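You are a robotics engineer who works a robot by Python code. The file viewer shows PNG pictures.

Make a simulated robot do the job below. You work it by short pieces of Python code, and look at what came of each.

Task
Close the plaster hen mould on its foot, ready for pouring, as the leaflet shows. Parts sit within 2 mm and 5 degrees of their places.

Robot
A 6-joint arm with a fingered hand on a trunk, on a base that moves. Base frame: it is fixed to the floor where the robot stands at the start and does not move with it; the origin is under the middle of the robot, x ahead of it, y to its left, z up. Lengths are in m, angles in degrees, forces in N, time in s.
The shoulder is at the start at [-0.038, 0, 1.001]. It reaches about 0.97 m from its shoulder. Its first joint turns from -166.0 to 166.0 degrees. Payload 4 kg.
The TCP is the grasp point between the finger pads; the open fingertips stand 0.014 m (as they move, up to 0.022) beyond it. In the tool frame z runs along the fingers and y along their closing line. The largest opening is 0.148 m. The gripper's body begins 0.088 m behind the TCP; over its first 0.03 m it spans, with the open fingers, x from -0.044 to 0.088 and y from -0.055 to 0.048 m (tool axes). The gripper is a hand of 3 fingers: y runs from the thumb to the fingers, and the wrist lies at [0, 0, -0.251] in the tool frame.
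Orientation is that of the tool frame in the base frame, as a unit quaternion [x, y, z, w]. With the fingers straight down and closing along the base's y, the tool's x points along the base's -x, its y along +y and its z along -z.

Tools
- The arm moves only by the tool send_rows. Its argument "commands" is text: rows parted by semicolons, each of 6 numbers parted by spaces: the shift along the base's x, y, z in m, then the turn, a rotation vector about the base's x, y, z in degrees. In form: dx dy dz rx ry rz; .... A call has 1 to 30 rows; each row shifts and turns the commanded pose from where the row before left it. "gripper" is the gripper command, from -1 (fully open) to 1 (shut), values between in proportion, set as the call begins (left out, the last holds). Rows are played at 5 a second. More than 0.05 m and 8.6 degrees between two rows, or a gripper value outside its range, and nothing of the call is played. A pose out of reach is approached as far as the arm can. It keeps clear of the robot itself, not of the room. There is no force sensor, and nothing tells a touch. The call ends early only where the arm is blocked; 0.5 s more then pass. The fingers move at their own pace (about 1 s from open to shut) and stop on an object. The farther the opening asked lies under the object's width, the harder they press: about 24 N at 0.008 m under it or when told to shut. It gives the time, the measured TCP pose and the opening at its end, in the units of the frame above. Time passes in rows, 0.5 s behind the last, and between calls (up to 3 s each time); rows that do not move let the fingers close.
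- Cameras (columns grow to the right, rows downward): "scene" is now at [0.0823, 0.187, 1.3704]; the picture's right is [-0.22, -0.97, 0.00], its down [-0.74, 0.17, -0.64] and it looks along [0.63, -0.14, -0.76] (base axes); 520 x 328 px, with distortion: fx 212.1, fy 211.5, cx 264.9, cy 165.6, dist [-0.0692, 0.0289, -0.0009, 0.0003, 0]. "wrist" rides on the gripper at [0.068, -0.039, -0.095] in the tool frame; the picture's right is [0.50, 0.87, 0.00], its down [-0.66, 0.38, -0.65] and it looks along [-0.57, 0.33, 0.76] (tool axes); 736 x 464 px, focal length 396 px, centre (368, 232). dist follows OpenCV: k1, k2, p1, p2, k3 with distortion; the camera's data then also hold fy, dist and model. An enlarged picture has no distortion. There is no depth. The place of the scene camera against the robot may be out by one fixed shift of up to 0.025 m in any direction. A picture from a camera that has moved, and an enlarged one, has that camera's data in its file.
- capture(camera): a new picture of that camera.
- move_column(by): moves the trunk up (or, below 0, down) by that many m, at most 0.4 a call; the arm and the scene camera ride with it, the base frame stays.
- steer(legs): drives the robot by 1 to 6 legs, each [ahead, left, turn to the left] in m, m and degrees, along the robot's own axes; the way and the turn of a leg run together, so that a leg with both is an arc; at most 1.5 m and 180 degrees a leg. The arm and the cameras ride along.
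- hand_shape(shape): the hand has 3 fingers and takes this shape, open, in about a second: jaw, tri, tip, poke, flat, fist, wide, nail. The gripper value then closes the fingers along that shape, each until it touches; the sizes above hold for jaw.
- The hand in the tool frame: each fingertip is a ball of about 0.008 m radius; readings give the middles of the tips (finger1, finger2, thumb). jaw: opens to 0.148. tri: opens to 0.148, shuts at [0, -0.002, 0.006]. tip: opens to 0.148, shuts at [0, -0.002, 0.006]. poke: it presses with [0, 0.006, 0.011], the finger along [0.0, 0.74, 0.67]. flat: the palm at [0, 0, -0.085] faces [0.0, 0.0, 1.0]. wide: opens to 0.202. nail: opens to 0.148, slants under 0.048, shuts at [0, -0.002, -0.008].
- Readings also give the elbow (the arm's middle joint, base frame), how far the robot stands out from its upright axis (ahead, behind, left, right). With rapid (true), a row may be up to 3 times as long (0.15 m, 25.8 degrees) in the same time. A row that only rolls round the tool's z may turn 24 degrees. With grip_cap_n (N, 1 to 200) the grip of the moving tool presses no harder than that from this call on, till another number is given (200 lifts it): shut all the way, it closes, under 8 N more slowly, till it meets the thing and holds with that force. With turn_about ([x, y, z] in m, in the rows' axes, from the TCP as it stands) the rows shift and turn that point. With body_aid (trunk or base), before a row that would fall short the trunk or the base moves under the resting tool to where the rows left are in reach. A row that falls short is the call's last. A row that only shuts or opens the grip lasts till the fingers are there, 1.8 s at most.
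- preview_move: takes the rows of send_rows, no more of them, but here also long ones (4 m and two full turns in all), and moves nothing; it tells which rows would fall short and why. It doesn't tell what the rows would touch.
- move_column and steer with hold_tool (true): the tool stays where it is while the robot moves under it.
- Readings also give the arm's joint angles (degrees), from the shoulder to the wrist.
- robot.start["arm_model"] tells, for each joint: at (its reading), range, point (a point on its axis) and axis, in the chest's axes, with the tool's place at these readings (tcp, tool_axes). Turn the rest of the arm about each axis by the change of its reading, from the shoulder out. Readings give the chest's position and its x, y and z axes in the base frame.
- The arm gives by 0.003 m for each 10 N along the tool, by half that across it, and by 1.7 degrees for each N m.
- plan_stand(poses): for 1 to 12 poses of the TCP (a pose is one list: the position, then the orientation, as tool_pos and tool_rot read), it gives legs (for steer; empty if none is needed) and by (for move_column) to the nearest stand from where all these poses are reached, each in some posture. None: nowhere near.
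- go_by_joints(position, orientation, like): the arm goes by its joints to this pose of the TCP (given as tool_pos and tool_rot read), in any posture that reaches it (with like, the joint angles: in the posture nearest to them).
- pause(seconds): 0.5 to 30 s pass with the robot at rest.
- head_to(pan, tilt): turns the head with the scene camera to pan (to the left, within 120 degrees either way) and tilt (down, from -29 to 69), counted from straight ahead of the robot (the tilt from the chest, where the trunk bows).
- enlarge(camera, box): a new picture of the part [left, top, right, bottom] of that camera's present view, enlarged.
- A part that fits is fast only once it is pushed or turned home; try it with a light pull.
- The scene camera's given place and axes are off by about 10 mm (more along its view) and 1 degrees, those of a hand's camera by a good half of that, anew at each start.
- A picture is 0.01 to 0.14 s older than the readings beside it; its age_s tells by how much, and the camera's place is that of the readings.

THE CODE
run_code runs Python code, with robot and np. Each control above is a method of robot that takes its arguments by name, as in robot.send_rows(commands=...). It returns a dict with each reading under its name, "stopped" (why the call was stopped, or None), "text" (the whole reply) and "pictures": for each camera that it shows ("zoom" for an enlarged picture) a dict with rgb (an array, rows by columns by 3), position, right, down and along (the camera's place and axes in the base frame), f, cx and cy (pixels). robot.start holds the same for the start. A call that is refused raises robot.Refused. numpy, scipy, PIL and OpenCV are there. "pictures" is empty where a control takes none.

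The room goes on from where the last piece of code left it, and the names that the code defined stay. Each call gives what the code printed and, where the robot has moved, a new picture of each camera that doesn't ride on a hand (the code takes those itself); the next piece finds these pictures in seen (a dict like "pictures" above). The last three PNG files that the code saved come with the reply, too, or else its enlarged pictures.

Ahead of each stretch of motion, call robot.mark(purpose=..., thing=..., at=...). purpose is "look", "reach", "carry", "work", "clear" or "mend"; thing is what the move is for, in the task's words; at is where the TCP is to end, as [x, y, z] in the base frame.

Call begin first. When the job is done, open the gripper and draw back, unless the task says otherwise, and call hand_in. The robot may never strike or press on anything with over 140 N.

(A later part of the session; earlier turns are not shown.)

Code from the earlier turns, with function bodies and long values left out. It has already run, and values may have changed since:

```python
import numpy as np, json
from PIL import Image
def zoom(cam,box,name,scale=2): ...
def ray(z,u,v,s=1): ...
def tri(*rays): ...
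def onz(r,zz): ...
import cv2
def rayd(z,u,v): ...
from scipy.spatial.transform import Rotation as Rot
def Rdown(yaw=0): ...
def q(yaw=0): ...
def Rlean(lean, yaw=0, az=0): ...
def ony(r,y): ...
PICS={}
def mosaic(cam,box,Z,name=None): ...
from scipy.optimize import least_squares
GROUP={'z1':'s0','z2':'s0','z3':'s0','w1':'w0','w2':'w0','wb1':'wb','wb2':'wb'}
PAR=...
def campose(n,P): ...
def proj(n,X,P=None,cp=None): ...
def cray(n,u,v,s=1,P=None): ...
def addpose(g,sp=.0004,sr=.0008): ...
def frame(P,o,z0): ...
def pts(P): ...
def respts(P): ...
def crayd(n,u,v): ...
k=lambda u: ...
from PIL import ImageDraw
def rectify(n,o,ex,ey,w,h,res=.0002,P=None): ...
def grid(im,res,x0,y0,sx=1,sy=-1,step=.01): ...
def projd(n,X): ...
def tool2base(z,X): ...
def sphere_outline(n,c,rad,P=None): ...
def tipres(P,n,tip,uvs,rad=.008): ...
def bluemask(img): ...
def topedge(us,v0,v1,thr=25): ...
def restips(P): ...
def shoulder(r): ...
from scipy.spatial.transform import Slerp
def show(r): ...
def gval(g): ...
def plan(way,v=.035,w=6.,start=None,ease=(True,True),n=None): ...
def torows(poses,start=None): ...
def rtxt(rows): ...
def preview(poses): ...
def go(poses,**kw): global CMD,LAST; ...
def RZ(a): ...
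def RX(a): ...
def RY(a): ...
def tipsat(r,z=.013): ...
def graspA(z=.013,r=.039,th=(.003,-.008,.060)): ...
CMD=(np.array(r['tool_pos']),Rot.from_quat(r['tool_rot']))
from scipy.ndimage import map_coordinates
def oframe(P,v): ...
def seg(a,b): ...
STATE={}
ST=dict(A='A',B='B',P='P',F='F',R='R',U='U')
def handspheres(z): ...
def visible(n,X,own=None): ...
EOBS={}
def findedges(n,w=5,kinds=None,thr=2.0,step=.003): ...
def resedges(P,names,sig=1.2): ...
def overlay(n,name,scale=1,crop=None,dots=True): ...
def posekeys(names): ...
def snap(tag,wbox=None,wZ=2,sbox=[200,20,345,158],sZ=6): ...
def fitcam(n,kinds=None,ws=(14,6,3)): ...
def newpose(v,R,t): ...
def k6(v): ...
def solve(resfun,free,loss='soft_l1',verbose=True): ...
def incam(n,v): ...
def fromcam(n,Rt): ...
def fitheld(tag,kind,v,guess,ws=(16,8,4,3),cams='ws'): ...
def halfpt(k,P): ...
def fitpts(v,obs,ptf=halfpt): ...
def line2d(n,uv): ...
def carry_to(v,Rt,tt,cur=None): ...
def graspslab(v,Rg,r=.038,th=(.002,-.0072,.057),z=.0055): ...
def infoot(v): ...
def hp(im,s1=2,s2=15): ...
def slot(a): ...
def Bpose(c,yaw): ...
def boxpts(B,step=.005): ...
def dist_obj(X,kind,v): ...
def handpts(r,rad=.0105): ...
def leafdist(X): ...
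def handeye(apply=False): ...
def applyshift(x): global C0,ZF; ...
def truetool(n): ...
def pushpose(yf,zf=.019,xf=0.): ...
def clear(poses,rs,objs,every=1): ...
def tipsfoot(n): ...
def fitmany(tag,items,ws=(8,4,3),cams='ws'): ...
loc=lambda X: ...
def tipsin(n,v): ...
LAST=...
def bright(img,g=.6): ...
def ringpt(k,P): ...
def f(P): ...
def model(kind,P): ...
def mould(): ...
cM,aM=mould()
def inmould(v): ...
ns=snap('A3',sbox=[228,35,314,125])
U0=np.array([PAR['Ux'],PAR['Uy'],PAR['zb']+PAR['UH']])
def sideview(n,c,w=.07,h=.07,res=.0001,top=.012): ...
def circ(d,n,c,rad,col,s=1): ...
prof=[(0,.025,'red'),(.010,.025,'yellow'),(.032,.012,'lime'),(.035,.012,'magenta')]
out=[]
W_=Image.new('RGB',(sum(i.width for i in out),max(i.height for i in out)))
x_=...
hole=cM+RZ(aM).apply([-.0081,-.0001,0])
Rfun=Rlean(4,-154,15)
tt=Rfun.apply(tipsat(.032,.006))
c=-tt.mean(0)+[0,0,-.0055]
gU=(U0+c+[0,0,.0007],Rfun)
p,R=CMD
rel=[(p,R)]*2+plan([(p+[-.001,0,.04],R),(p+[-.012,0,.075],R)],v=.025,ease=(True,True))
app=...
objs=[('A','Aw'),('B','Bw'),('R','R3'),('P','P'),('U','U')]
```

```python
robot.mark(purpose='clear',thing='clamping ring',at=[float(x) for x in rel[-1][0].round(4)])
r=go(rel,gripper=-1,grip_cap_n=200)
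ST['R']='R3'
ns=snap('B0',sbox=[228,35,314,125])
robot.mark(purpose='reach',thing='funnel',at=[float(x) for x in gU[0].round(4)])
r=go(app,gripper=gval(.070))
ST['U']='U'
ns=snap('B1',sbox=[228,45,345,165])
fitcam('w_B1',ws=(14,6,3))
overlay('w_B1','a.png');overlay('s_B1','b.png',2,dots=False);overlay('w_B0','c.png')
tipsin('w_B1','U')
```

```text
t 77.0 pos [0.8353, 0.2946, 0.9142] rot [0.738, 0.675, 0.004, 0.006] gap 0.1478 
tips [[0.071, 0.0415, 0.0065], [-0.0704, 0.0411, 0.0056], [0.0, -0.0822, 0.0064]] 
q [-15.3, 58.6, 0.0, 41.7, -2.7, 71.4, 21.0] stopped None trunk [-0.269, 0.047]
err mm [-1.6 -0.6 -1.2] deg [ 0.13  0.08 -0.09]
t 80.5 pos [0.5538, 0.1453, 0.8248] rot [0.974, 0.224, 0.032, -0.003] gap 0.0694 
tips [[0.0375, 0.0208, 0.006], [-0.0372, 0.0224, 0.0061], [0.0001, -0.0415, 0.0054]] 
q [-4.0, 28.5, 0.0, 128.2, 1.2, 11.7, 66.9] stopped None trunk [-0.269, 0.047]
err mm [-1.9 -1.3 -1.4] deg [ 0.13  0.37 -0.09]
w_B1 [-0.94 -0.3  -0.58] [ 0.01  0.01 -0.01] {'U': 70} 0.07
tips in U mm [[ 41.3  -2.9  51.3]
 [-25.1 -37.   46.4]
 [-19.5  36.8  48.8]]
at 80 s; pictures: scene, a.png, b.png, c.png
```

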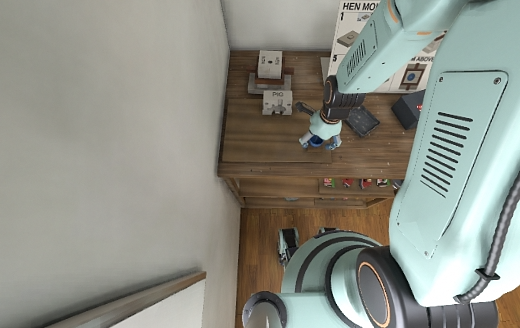

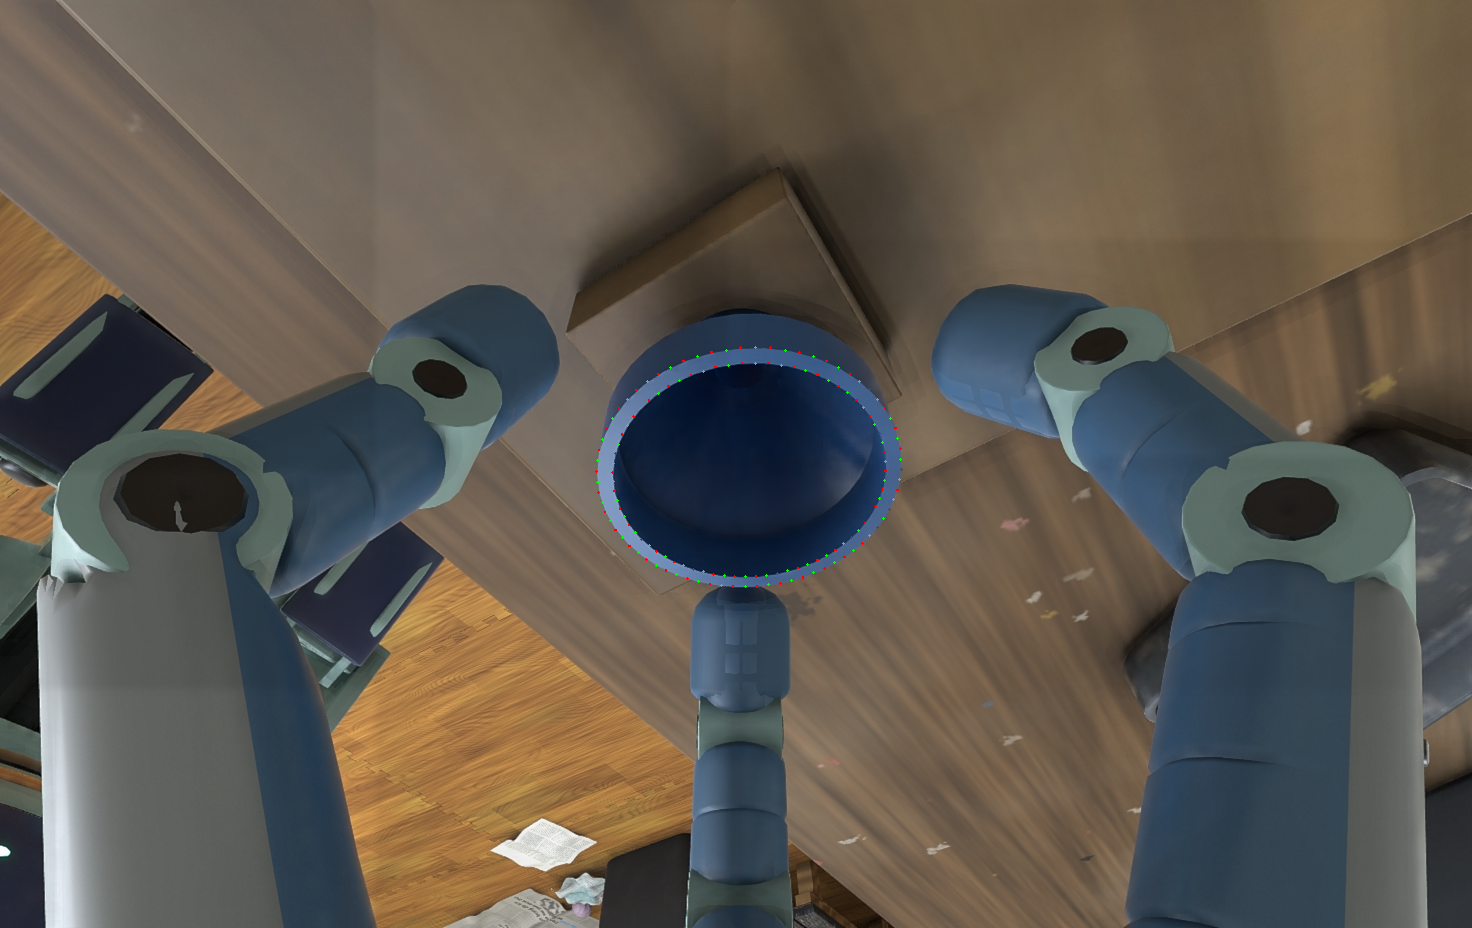

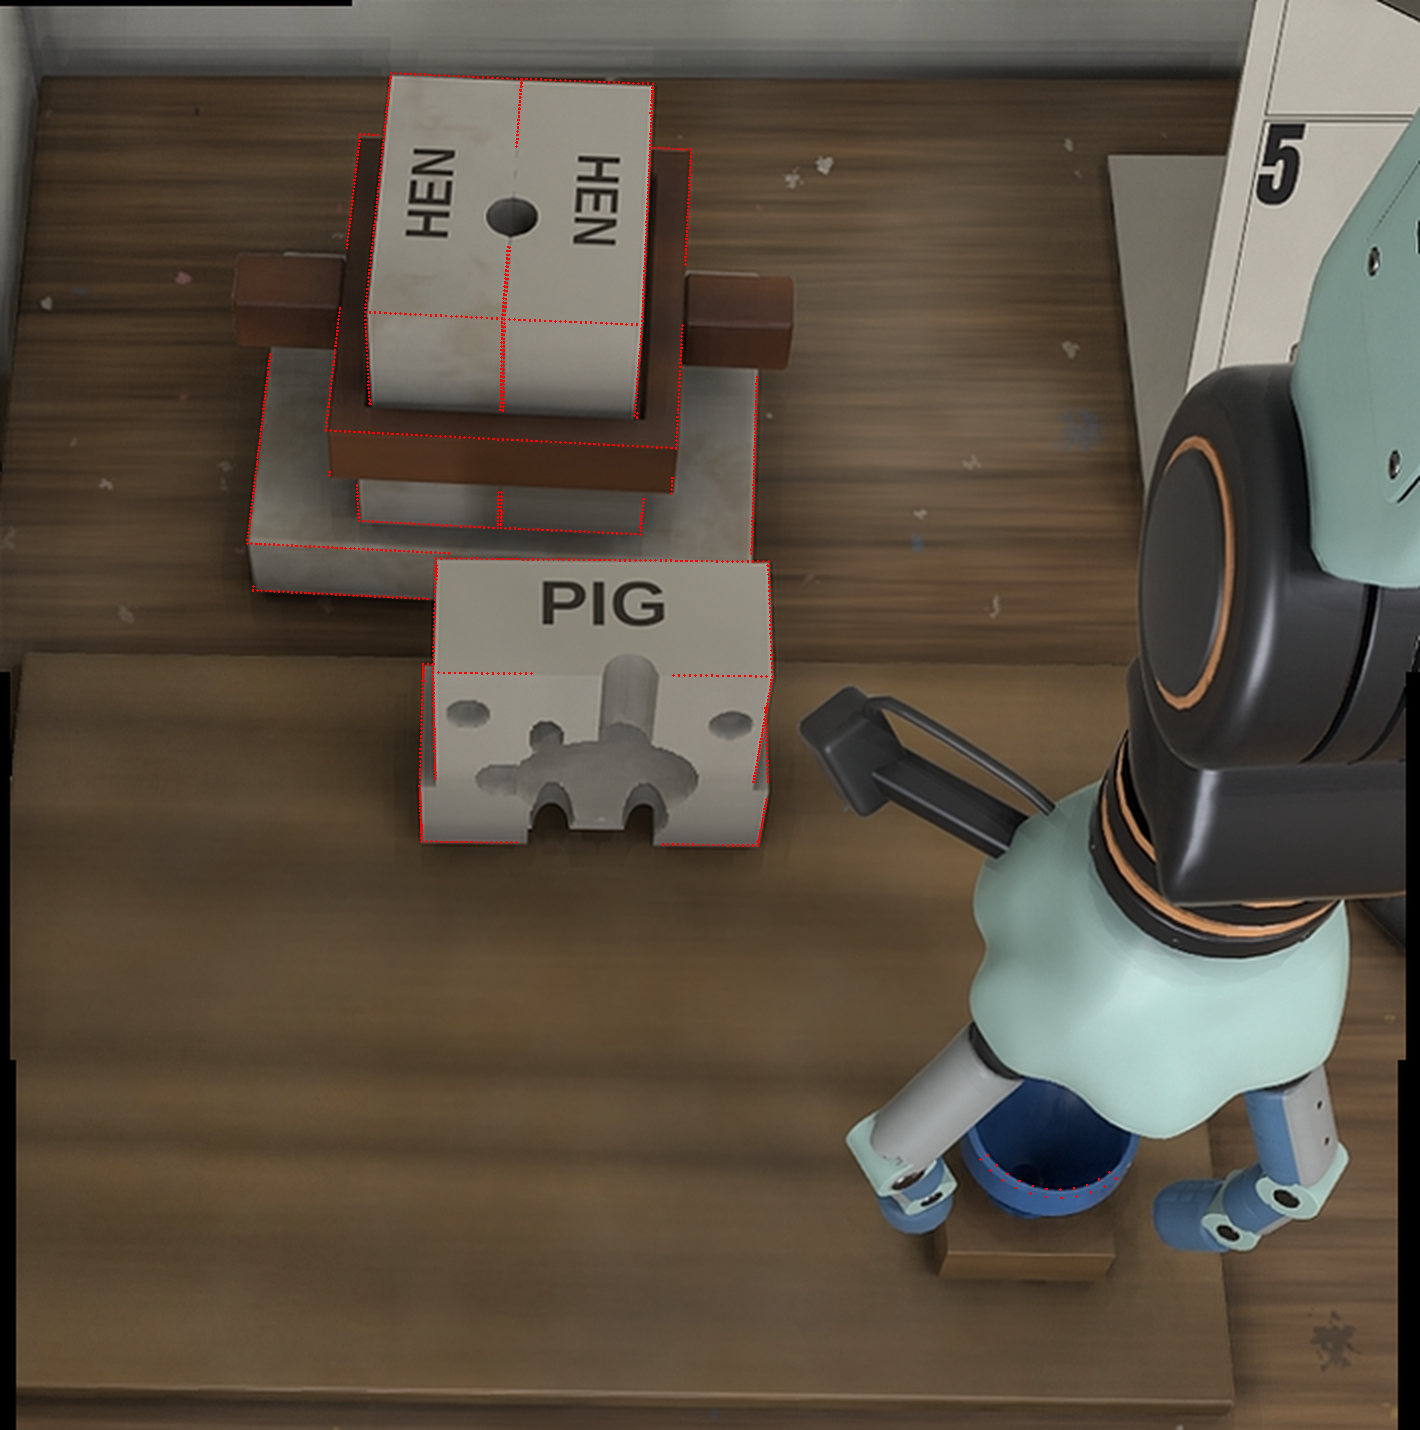

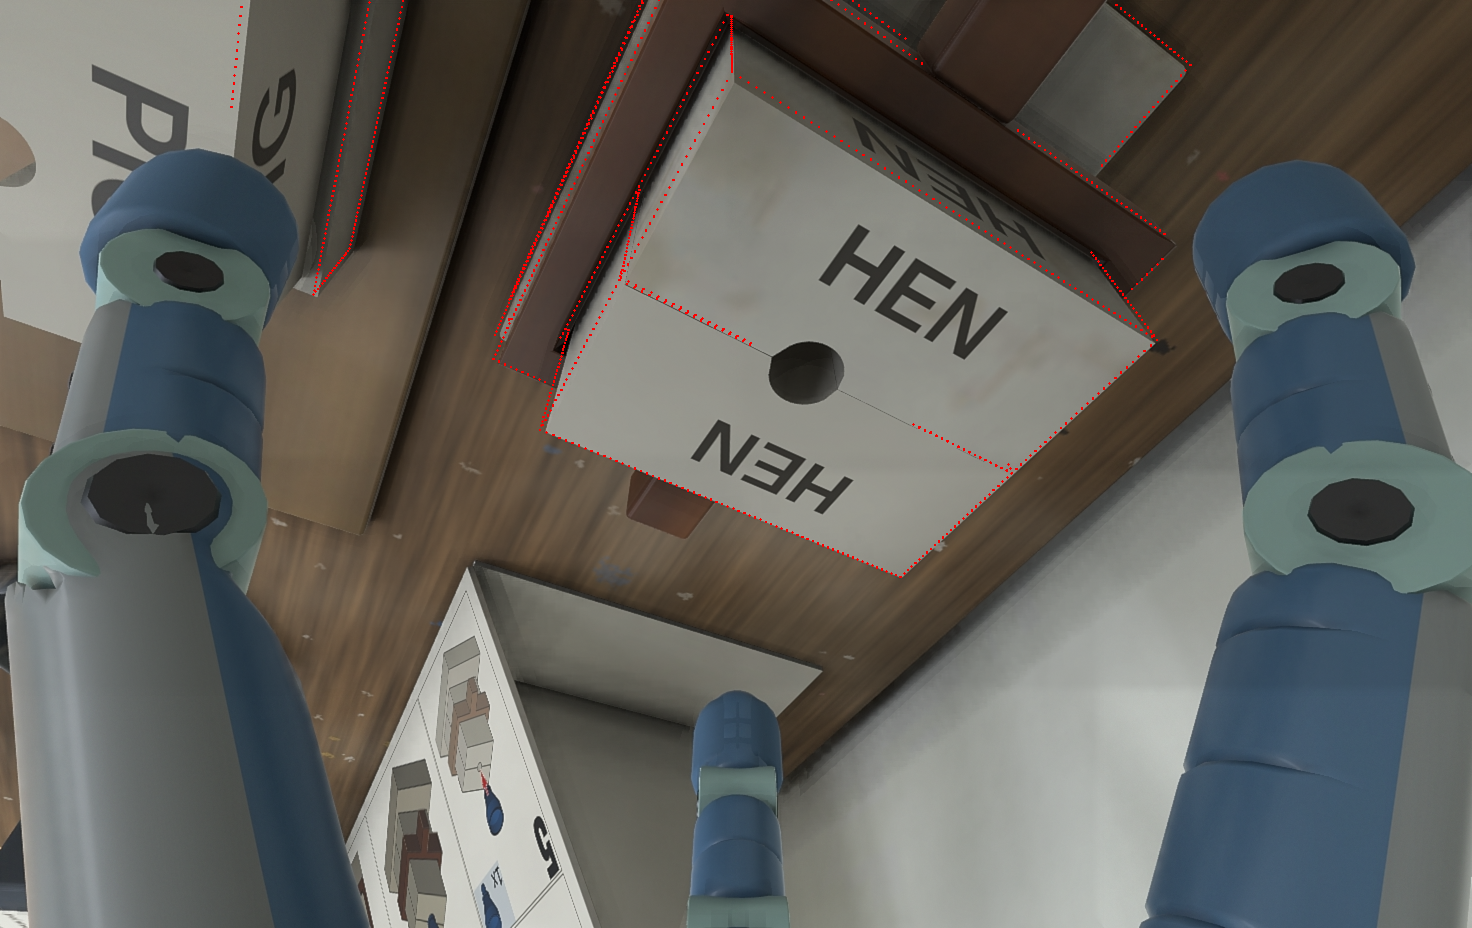

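```python
p,R=CMD
p=p+[.0011,.0010,.0007]
r=go([(p,R)]*9,gripper=1.0,grip_cap_n=7.0)
ns=snap('B2',sbox=[275,90,361,165])
def fitU(tag,v,guess,ws=(14,6,3)):
    ns=['w_'+tag,'s_'+tag]
    for n in ns: STATE[n]['U']=v
    newpose(v,*guess)
    for w in ws:
        for n in ns: findedges(n,w if n[0]=='w' else max(3,w//3))
        solve(lambda P:resedges(P,ns),posekeys(ns)+k6(v)[:5],loss='cauchy' if w<10 else 'soft_l1',verbose=w==ws[-1])
    for n in ns: print(n,(np.array([PAR[n+'_'+k] for k in 'xyz'])*1000).round(2),np.degrees([PAR[n+'_'+k] for k in 'abc']).round(2),{k:len(v[0]) for k,v in EOBS[n].items()},np.median(np.abs(resedges(PAR,[n]))).round(2))
fitU('B2','U2',oframe(PAR,'U'),ws=(8,5,3))
overlay('w_B2','a.png');overlay('s_B2','b.png',2,dots=False)
tipsin('w_B2','U2')
```

```text
t 82.3 pos [0.5563, 0.1473, 0.8255] rot [0.974, 0.224, 0.032, -0.002] gap 0.0466 
tips [[0.0249, 0.0151, 0.0046], [-0.0258, 0.0154, 0.0068], [0.0009, -0.0308, 0.0051]] 
q [-4.1, 28.5, 0.0, 127.9, 0.9, 12.0, 67.3] stopped None trunk [-0.269, 0.047]
err mm [-0.5 -0.3 -1.4] deg [ 0.02  0.34 -0.09]
U2x=0.5605±0.0008; U2y=0.1490±0.0012; U2z_=0.7687±0.0008; U2r=1.8659±0.5127; U2p=-2.8107±0.5316
w_B2 [2.34 1.41 0.06] [ 0.01 -0.01  0.  ] {'U': 30} 0.28
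s_B2 [0.04 0.02 0.07] [-0.   -0.01  0.  ] {'P': 44, 'U': 9} 0.08
tips in U2 mm [[ 30.1  -2.3  51.2]
 [-15.3 -24.7  48.7]
 [-11.5  28.5  49.6]]
at 82 s; pictures: scene, a.png, b.png
```

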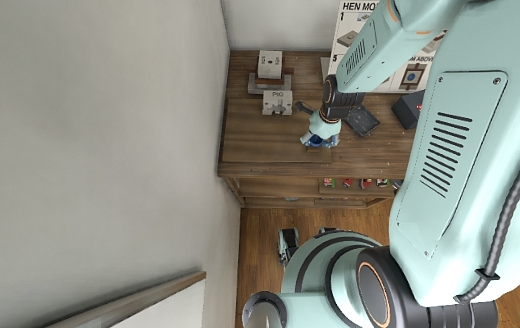

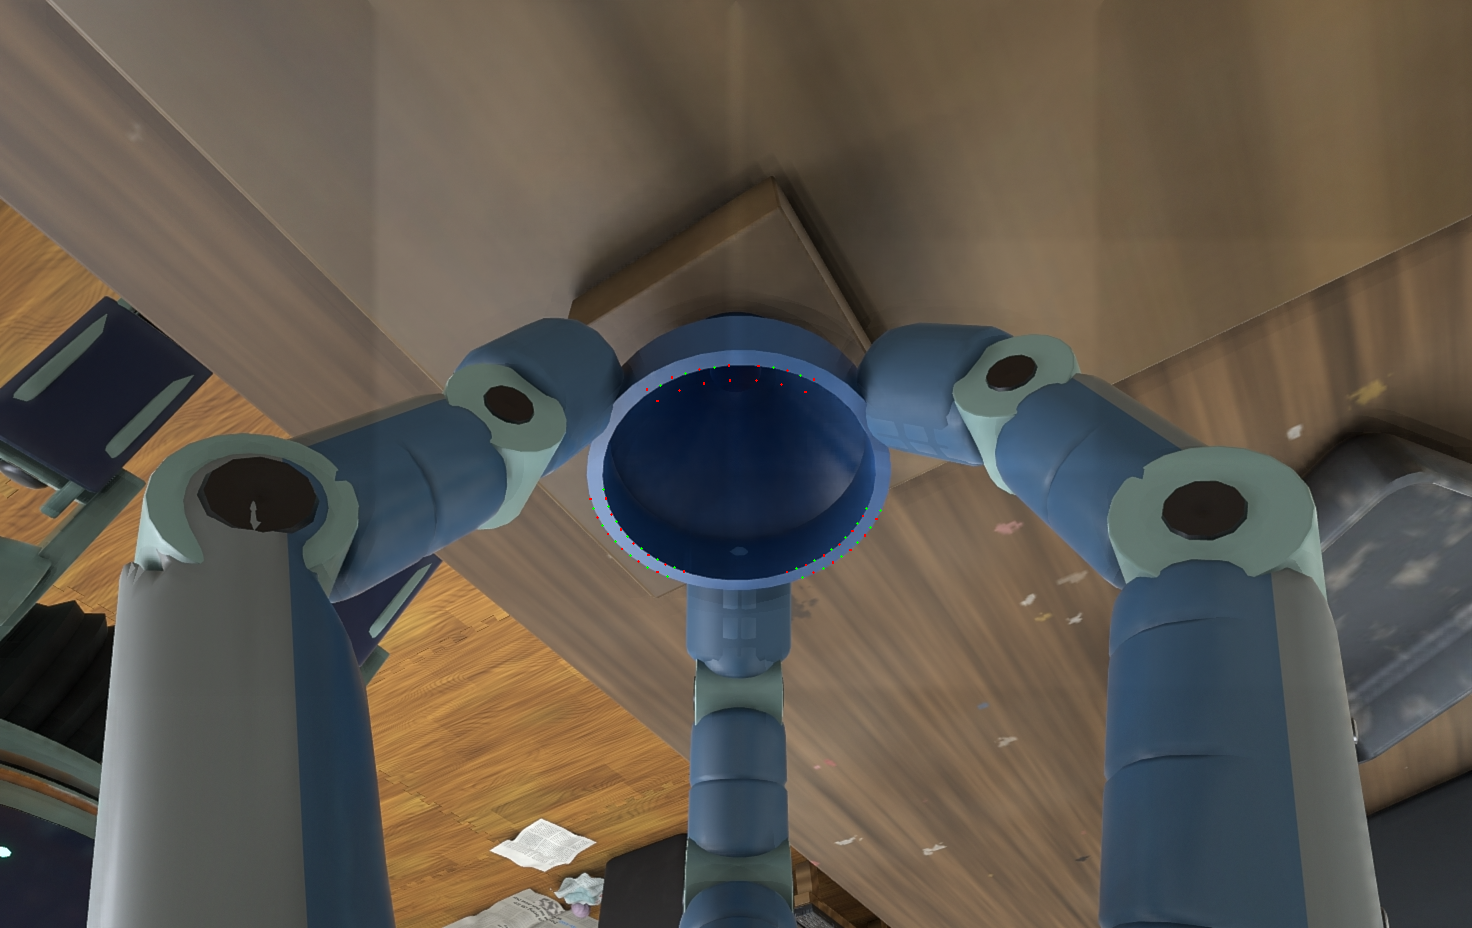

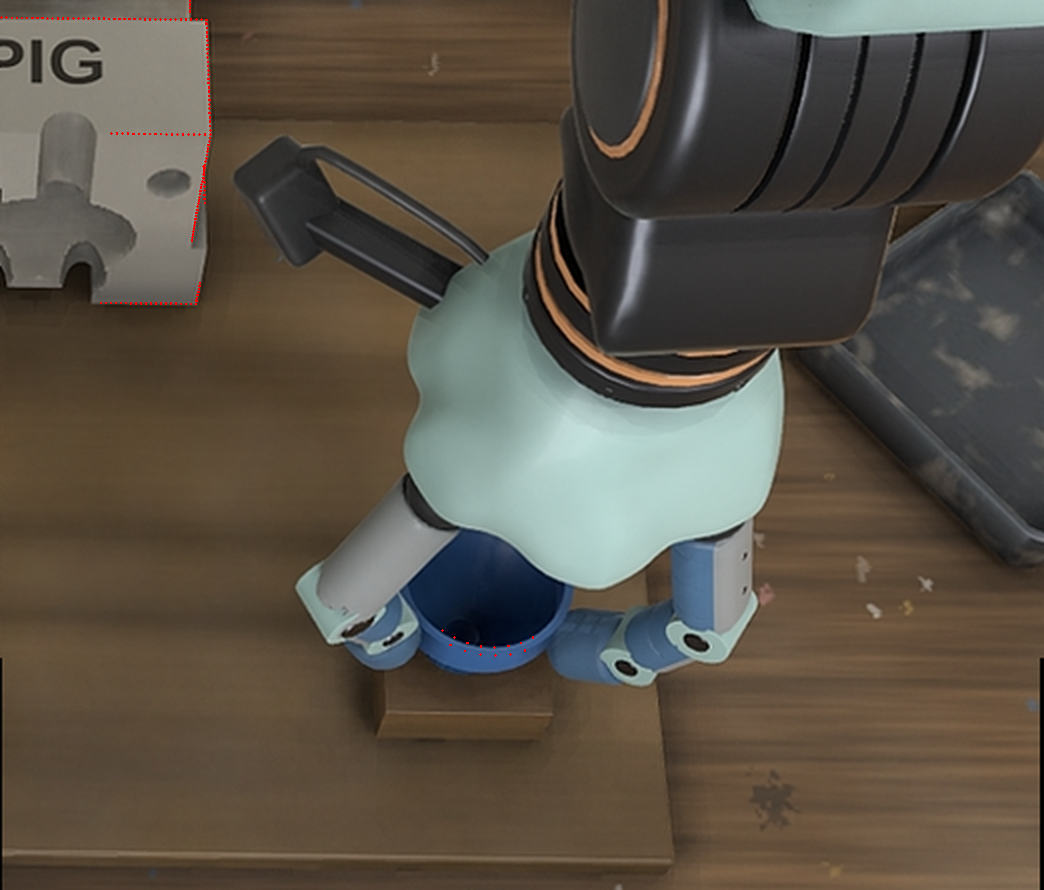

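```python
robot.mark(purpose='carry',thing='funnel',at=[float(x) for x in (hole+[0,0,.0375]).round(4)])
p,R=CMD
r=go([(p+[0,0,z_],R) for z_ in(.003,.009,.017,.027,.037,.043)])
ns=snap('B3',sbox=[275,90,361,165])
m=mosaic('wrist',[276,125,460,305],4,'w_B3z');GROUP['w_B3z']='w_B3';STATE['w_B3z']=STATE['w_B3']
Image.fromarray(bright(m['rgb'],.7)).save('a.png');Image.fromarray(bright(PICS['s_B3']['rgb'],.7)).resize((1044,900),Image.LANCZOS).save('b.png')
print(m['rgb'].shape,PICS['s_B3']['rgb'].shape)
```

```text
t 83.9 pos [0.5541, 0.1468, 0.8701] rot [0.974, 0.224, 0.032, -0.002] gap 0.0463 
tips [[0.0249, 0.0151, 0.0046], [-0.0261, 0.0144, 0.0057], [0.0009, -0.0308, 0.0051]] 
q [-4.2, 21.7, 0.0, 128.5, 0.6, 18.2, 67.6] stopped None trunk [-0.269, 0.047]
err mm [-2.7 -0.8  0.2] deg [ 0.02  0.34 -0.09]
(720, 736, 3) (445, 522, 3)
at 84 s; pictures: scene, a.png, b.png
```

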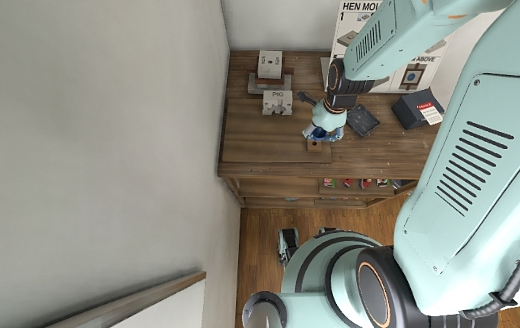

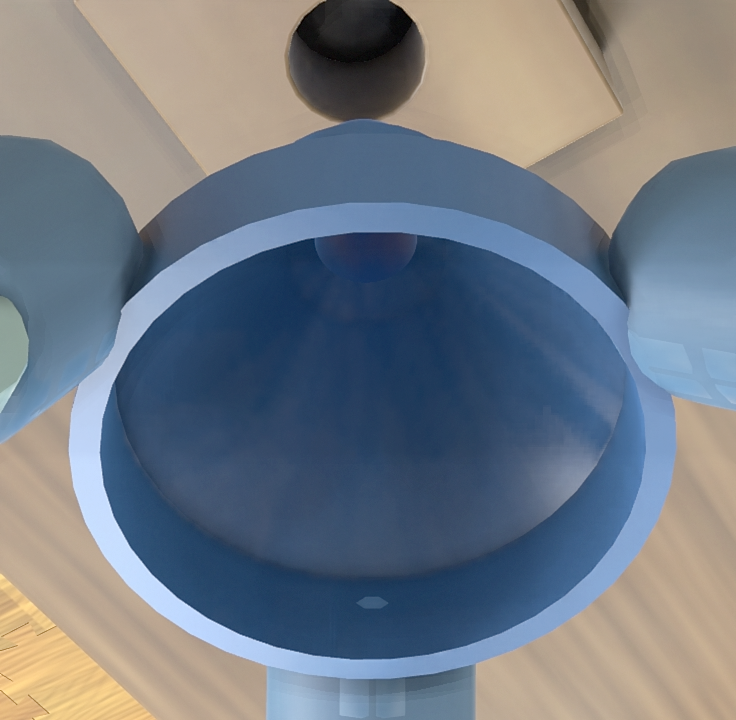

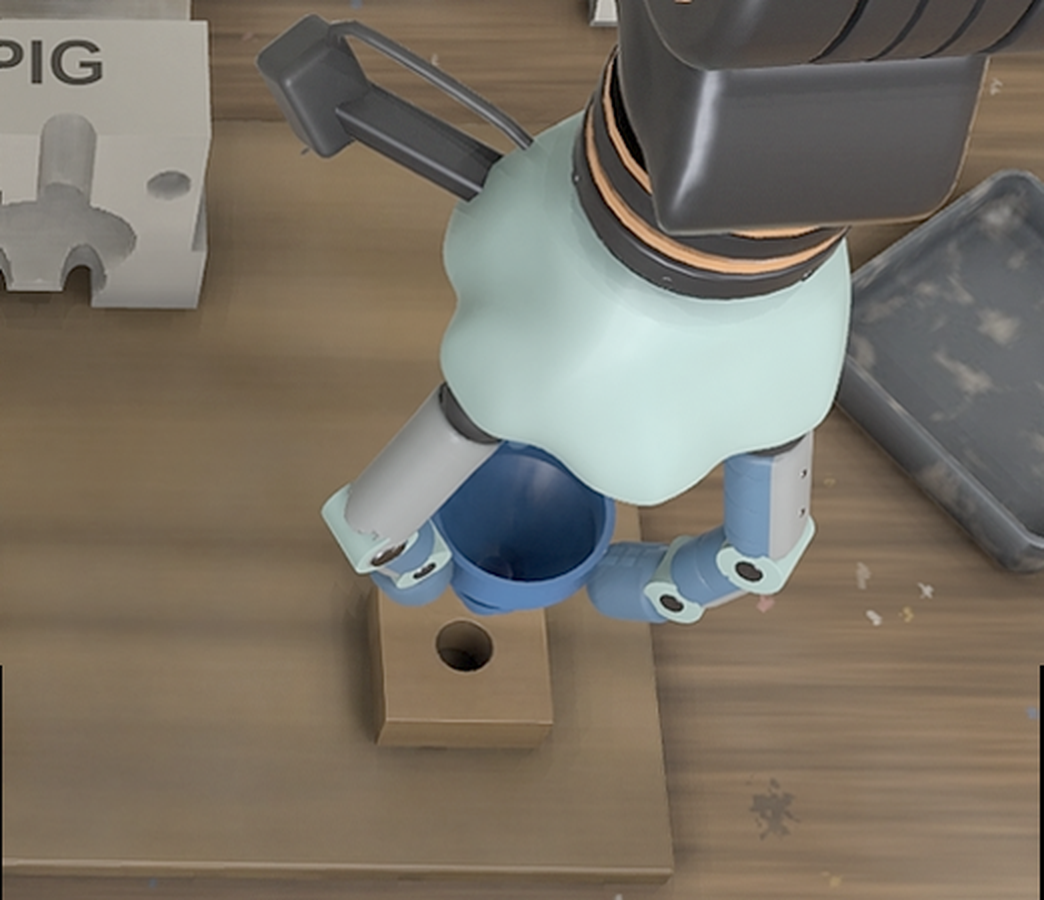

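```python
_model1=model
def model(kind,P):
    if kind!='U': return _model1(kind,P)
    E,B=_model1(kind,P);return E,B
def circ3(R,c,rad,dz,th): return c+(np.c_[rad*np.cos(th),rad*np.sin(th),0*th+dz])@R.T
def fitfunnel(n,c,R,ws=(20,8,4),show_=None):
    z=PICS[n];img=cv2.GaussianBlur(z['rgb'].astype(np.float32),(0,0),1);th=np.linspace(0,2*np.pi,240,endpoint=False);o=campose(n,PAR)[0]
    x=np.r_[c,Rot.from_matrix(R).as_rotvec()[:2]]
    un=lambda x:(x[:3],Rot.from_rotvec(np.r_[x[3:],0]).as_matrix())
    for w in ws:
        c,R=un(x);obs=[]
        for rad,dz,pol in((.025,0,0),(PAR['Ui'],0,-1),(.025,-.011,0)):
            X=circ3(R,c,rad,dz,th);uv=proj(n,X);tg=proj(n,circ3(R,c,rad,dz,th+.01))-uv;tg/=np.linalg.norm(tg,axis=1)[:,None];nr=np.c_[-tg[:,1],tg[:,0]]
            nr*=np.sign(((uv-uv.mean(0))*nr).sum(1))[:,None]
            ok=np.ones(len(th),bool);rd=(X-(c+R[:,2]*dz))/rad;face=(rd*(o-X)).sum(1)/np.linalg.norm(o-X,axis=1)
            if dz<0: ok&=face>.3
            if rad==.025:
                for t in tool2base(z,z['tips']): ok&=np.linalg.norm(X-t,axis=1)>.016
            a=np.arange(-w-1,w+1.01,.5);Q=uv[:,None]+a[None,:,None]*nr[:,None]
            pr=np.stack([map_coordinates(img[...,k_],[Q[...,1],Q[...,0]],order=1,mode='nearest') for k_ in range(3)],-1);dv=pr[:,2:]-pr[:,:-2]
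            g=np.linalg.norm(dv,axis=2)
            if pol==-1: g=g*(dv.sum(2)>0)
            elif dz==0: g=g*((dv[...,2]-.3*dv[...,0])<0)
            j=g.argmax(1);ok&=(g.max(1)>3)&(j>0)&(j<g.shape[1]-1)
            obs.append((rad,dz,th[ok],(uv+a[1:-1][j][:,None]*nr)[ok],nr[ok]))
        def f(x):
            c,R=un(x);return np.concatenate([((proj(n,circ3(R,c,rad,dz,t))-uv)*nr).sum(1) for rad,dz,t,uv,nr in obs])
        s=least_squares(f,x,x_scale=[.001]*3+[.01]*2,loss='cauchy',f_scale=1.5);x=s.x
    c,R=un(x);print('rim',c,'axis',R[:,2],'tilt',np.degrees(np.arccos(R[2,2])).round(2),'res',np.median(np.abs(s.fun)).round(2),len(s.fun))
    if show_:
        im=Image.fromarray(bright(z['rgb'],.7));d=ImageDraw.Draw(im)
        for rad,dz,col in((.025,0,'red'),(PAR['Ui'],0,'red'),(.025,-.011,'yellow'),(.013,-.037,'magenta'),(.005,-.035,'lime'),(.007,-.051,'white')):
            for u,v in proj(n,circ3(R,c,rad,dz,th[::2])): d.ellipse([u-1,v-1,u+1,v+1],fill=col)
        im.save(show_)
    return c,R
pt,Rt=truetool('w_B3')
cU,RU=fitfunnel('w_B3z',pt+[0,0,-.0005],np.eye(3),show_='a.png')
print('rim rel tool',cU-pt)
c_,R_=fitfunnel('w_d',U0,np.eye(3),ws=(5,3),show_='b.png')
Image.open('b.png').crop((360,40,630,310)).resize((810,810),Image.LANCZOS).save('b.png')
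```

```text
rim [0.5562 0.1482 0.8703] axis [-0.0178  0.0159  0.9997] tilt 1.37 res 0.49 401
rim rel tool [0.0001 0.0013 0.0004]
rim [0.556  0.1467 0.8254] axis [0.0012 0.0042 1.    ] tilt 0.25 res 0.02 457
at 84 s; pictures: a.png, b.png
```

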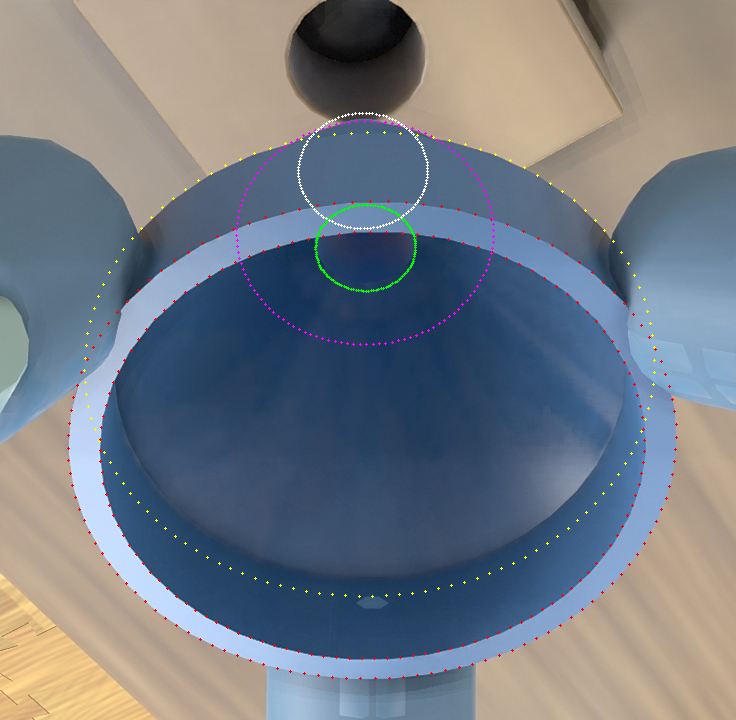

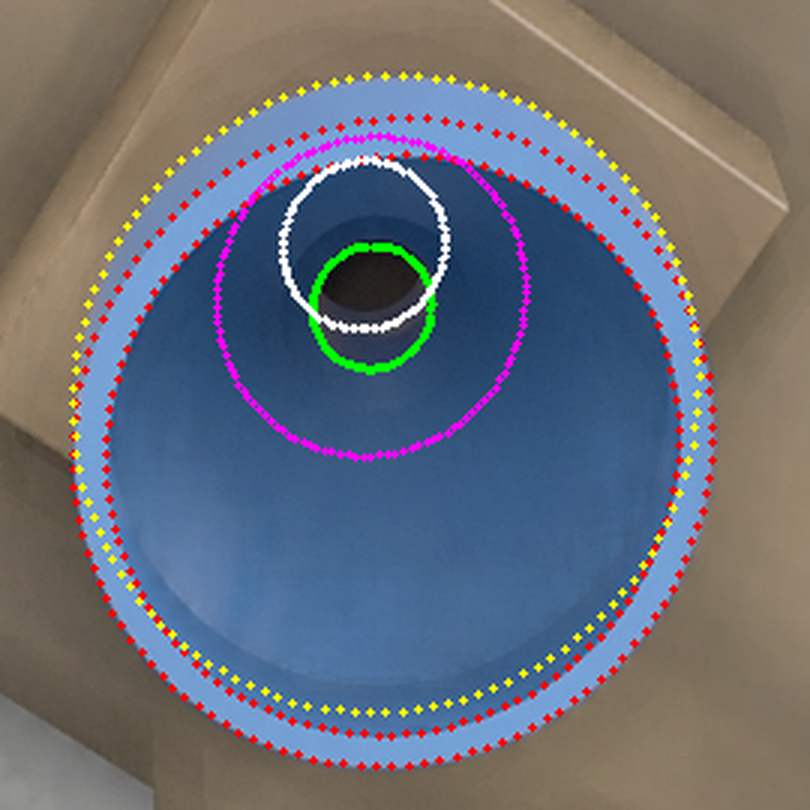

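```python
def funnel_to(c,R,ct,frac=1.):
    ax=np.cross(R[:,2],[0,0,1]);D=Rot.from_rotvec(ax*frac);p,Rc=CMD
    return D.apply(p-c)+ct,D*Rc
o,Rc=campose('w_B3',PAR)[:2];hU=(Rc.T@RU,Rc.T@(cU-o))
way=[funnel_to(cU,RU,np.array([.58,.16,.918]),.2),funnel_to(cU,RU,np.array([.70,.22,.948]),.6),funnel_to(cU,RU,hole+[-.012,-.005,.072]),funnel_to(cU,RU,hole+[0,0,.058])]
pl=plan(way,v=.028,w=2)
for p,R in pl: print(p.round(3),np.linalg.norm(p-.251*R.as_matrix()[:,2]-shoulder(LAST)).round(3),end=' | ')
_=preview(pl)
r=go(pl)
ST.pop('U')
ns=snap('B4',sbox=[228,25,314,115])
fitcam('w_B4',ws=(12,6,3));fitcam('s_B4',ws=(4,3))
m=mosaic('wrist',[276,100,460,305],4,'w_B4z');GROUP['w_B4z']='w_B4';STATE['w_B4z']=STATE['w_B4']
R_,c_=fromcam('w_B4',hU);R_=Rot.from_rotvec(np.cross([0,0,1],R_[:,2])).as_matrix()
cU,RU=fitfunnel('w_B4z',c_,R_,show_='a.png')
print('rim-hole',((cU-hole)*1000).round(2),'tip-hole',((cU-.05*RU[:,2]-hole)*1000).round(2))
overlay('w_B4','c.png')
im=Image.fromarray(PICS['s_B4']['rgb']);im=im.resize((im.width*3,im.height*3),Image.LANCZOS);d=ImageDraw.Draw(im);th=np.linspace(0,2*np.pi,60)
for rad,dz,col in((.025,0,'red'),(.013,-.037,'magenta'),(.007,-.05,'white')):
    for u,v in (proj('s_B4',circ3(RU,cU,rad,dz,th))+.5)*3-.5: d.ellipse([u-1,v-1,u+1,v+1],fill=col)
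im.crop((350,100,1150,900)).save('b.png')
```

```text
[0.56  0.149 0.88 ] 0.386 | [0.568 0.153 0.9  ] 0.395 | [0.581 0.159 0.918] 0.411 | [0.598 0.168 0.927] 0.43 | [0.62  0.179 0.935] 0.454 | [0.644 0.191 0.941] 0.481 | [0.669 0.204 0.946] 0.509 | [0.694 0.216 0.948] 0.536 | [0.718 0.228 0.948] 0.561 | [0.742 0.241 0.947] 0.587 | [0.767 0.254 0.947] 0.614 | [0.791 0.267 0.947] 0.641 | [0.814 0.278 0.946] 0.666 | [0.835 0.288 0.945] 0.688 | [0.847 0.293 0.938] 0.701 | [0.852 0.295 0.931] 0.705 | 16 rows, max 0.0287 0.1 every row is in reach
t 87.5 pos [0.8514, 0.2948, 0.9291] rot [0.974, 0.223, 0.028, -0.008] gap 0.0454 
tips [[0.0256, 0.0159, 0.0067], [-0.0261, 0.0144, 0.0057], [-0.0009, -0.031, 0.0052]] 
q [-14.5, 58.7, 0.0, 38.9, -1.1, 71.5, 78.9] stopped None trunk [-0.269, 0.047]
err mm [-0.2 -0.3 -1.6] deg [-0.32 -0.07 -0.18]
w_B4 [-1.13  0.7   0.5 ] [-0.01 -0.12  0.07] {'A': 55, 'P': 78, 'F': 9, 'R': 60, 'B': 15} 0.33
s_B4 [-0.27  0.11  0.21] [-0.01  0.    0.01] {'A': 93, 'P': 133, 'F': 87, 'R': 94, 'B': 93} 0.19
rim [0.851  0.2967 0.9299] axis [-0.0027  0.0023  1.    ] tilt 0.2 res 0.5 409
rim-hole [-0.02  1.   56.76] tip-hole [0.11 0.89 6.76]
at 88 s; pictures: scene, a.png, c.png, b.png
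```

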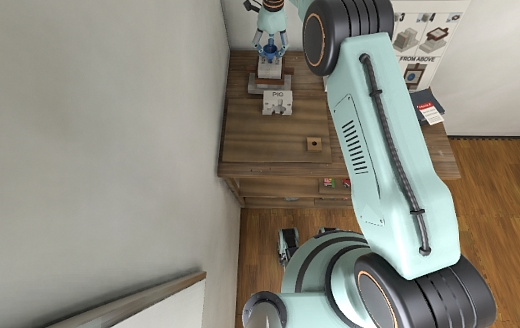

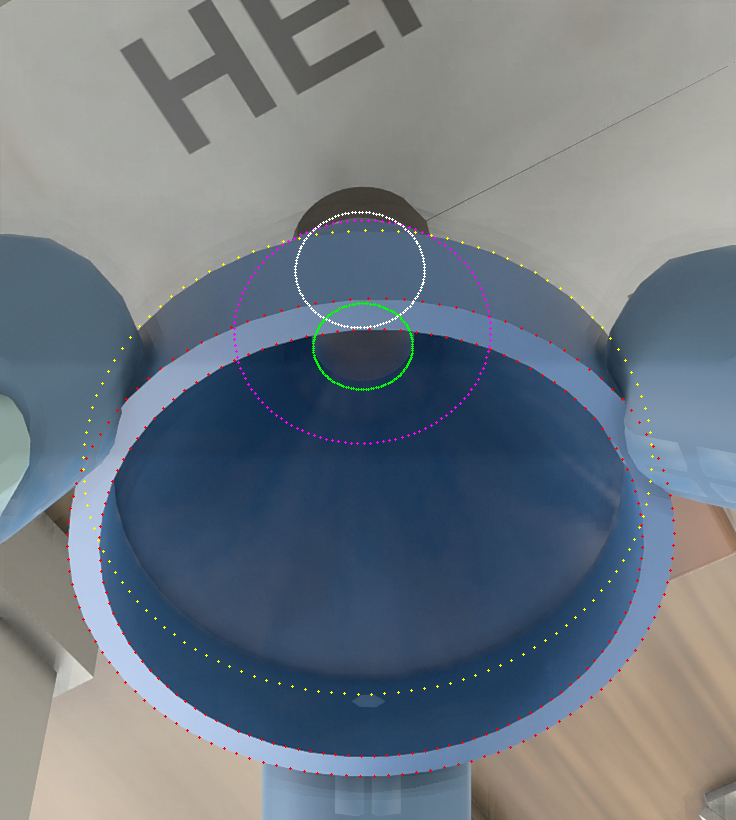

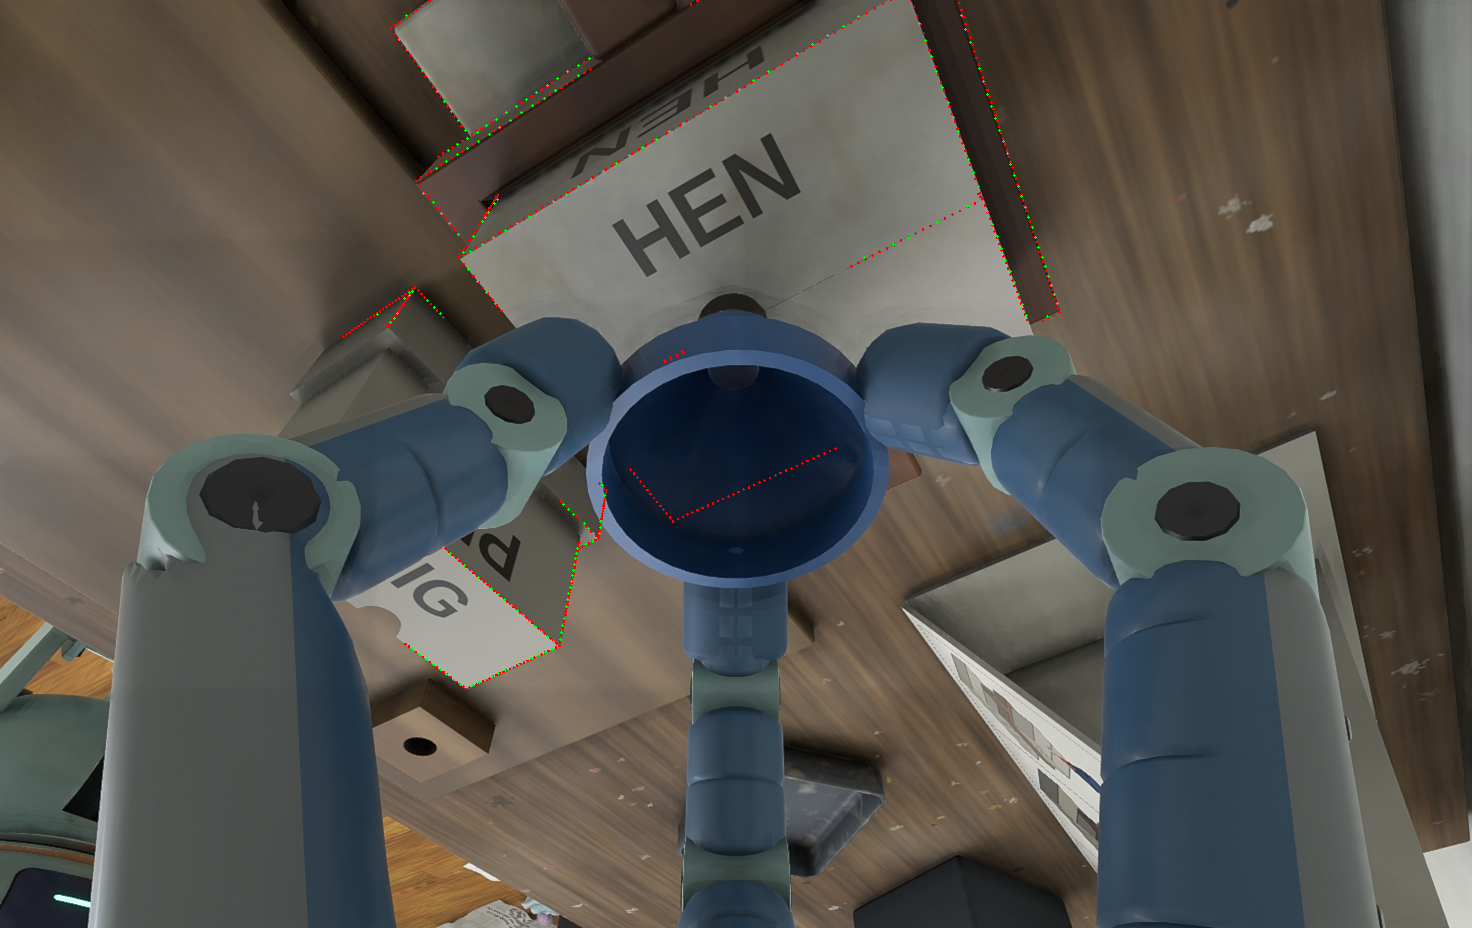

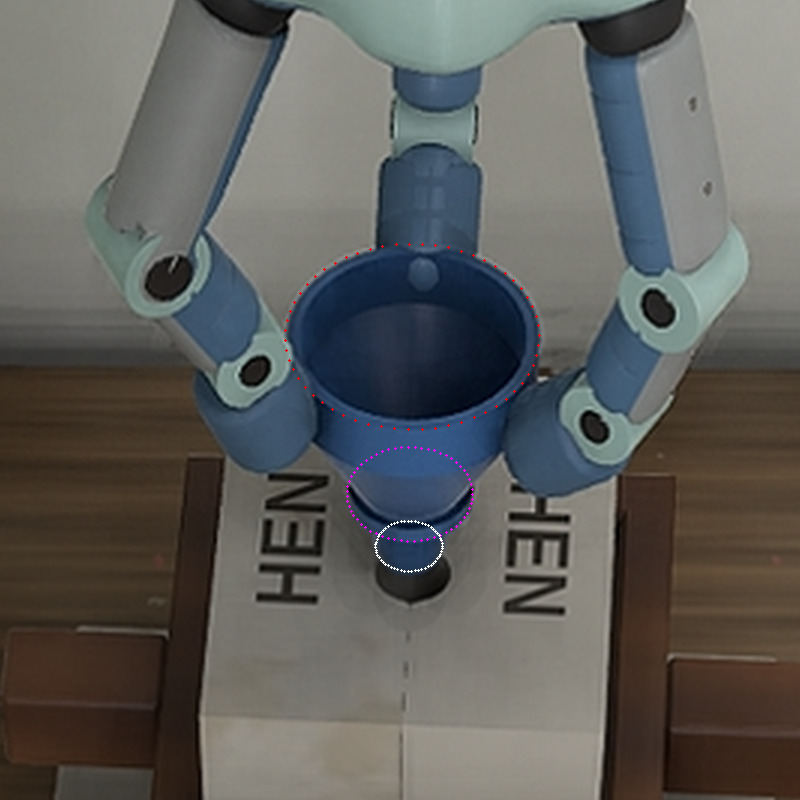

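```python
o,Rc=campose('w_B4',PAR)[:2];hU=(Rc.T@RU,Rc.T@(cU-o))
p,R=CMD;d=np.array([-.0001,-.0009,0])
robot.mark(purpose='carry',thing='funnel',at=[float(x) for x in (p+d+[0,0,-.0205]).round(4)])
r=go([(p+d+[0,0,-z_],R) for z_ in(.002,.005,.009,.013,.0165,.019,.0205)])
def lookfunnel(tag,guess):
    global cU,RU
    ns=snap(tag,sbox=[228,25,314,115])
    fitcam('w_'+tag,ws=(12,6,3));fitcam('s_'+tag,ws=(4,3));n='w_'+tag+'z'
    m=mosaic('wrist',[276,100,460,305],4,n);GROUP[n]='w_'+tag;STATE[n]=STATE['w_'+tag]
    R_,c_=fromcam('w_'+tag,guess);R_=Rot.from_rotvec(np.cross([0,0,1],R_[:,2])).as_matrix()
    cU,RU=fitfunnel(n,c_,R_,show_='a.png')
    print('rim-hole',((cU-hole)*1000).round(2),'collar-hole',((cU-.037*RU[:,2]-hole)*1000).round(2))
    im=Image.fromarray(PICS['s_'+tag]['rgb']);im=im.resize((im.width*3,im.height*3),Image.LANCZOS);d=ImageDraw.Draw(im);th=np.linspace(0,2*np.pi,40)
    for rad,dz,col in((.025,0,'red'),(.013,-.037,'magenta')):
        for u,v in (proj('s_'+tag,circ3(np.eye(3),hole+[0,0,.037],rad,dz,th))+.5)*3-.5: d.ellipse([u-1,v-1,u+1,v+1],fill=col)
    im.crop((350,200,1150,1100)).save('b.png')
lookfunnel('B5',hU)
```

```text
t 89.1 pos [0.8504, 0.2945, 0.9091] rot [0.974, 0.223, 0.03, -0.01] gap 0.0454 
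tips [[0.0249, 0.0137, 0.006], [-0.0261, 0.0144, 0.0057], [-0.0009, -0.031, 0.0052]] 
q [-14.4, 59.7, 0.0, 40.2, -1.0, 69.1, 78.7] stopped None trunk [-0.269, 0.047]
err mm [-1.1  0.3 -1.1] deg [-0.05 -0.25 -0.17]
w_B5 [ 0.07  0.19 -0.4 ] [-0.06 -0.2   0.  ] {'A': 59, 'P': 83, 'F': 13, 'R': 58, 'B': 13} 0.33
s_B5 [-0.28  0.07  0.21] [-0.02 -0.01  0.02] {'A': 83, 'P': 133, 'F': 86, 'R': 84, 'B': 90} 0.2
rim [0.851  0.2954 0.9104] axis [-0.0036  0.0001  1.    ] tilt 0.21 res 0.5 406
rim-hole [ 0.01 -0.3  37.3 ] collar-hole [ 0.14 -0.3   0.3 ]
at 89 s; pictures: scene, a.png, b.png
```

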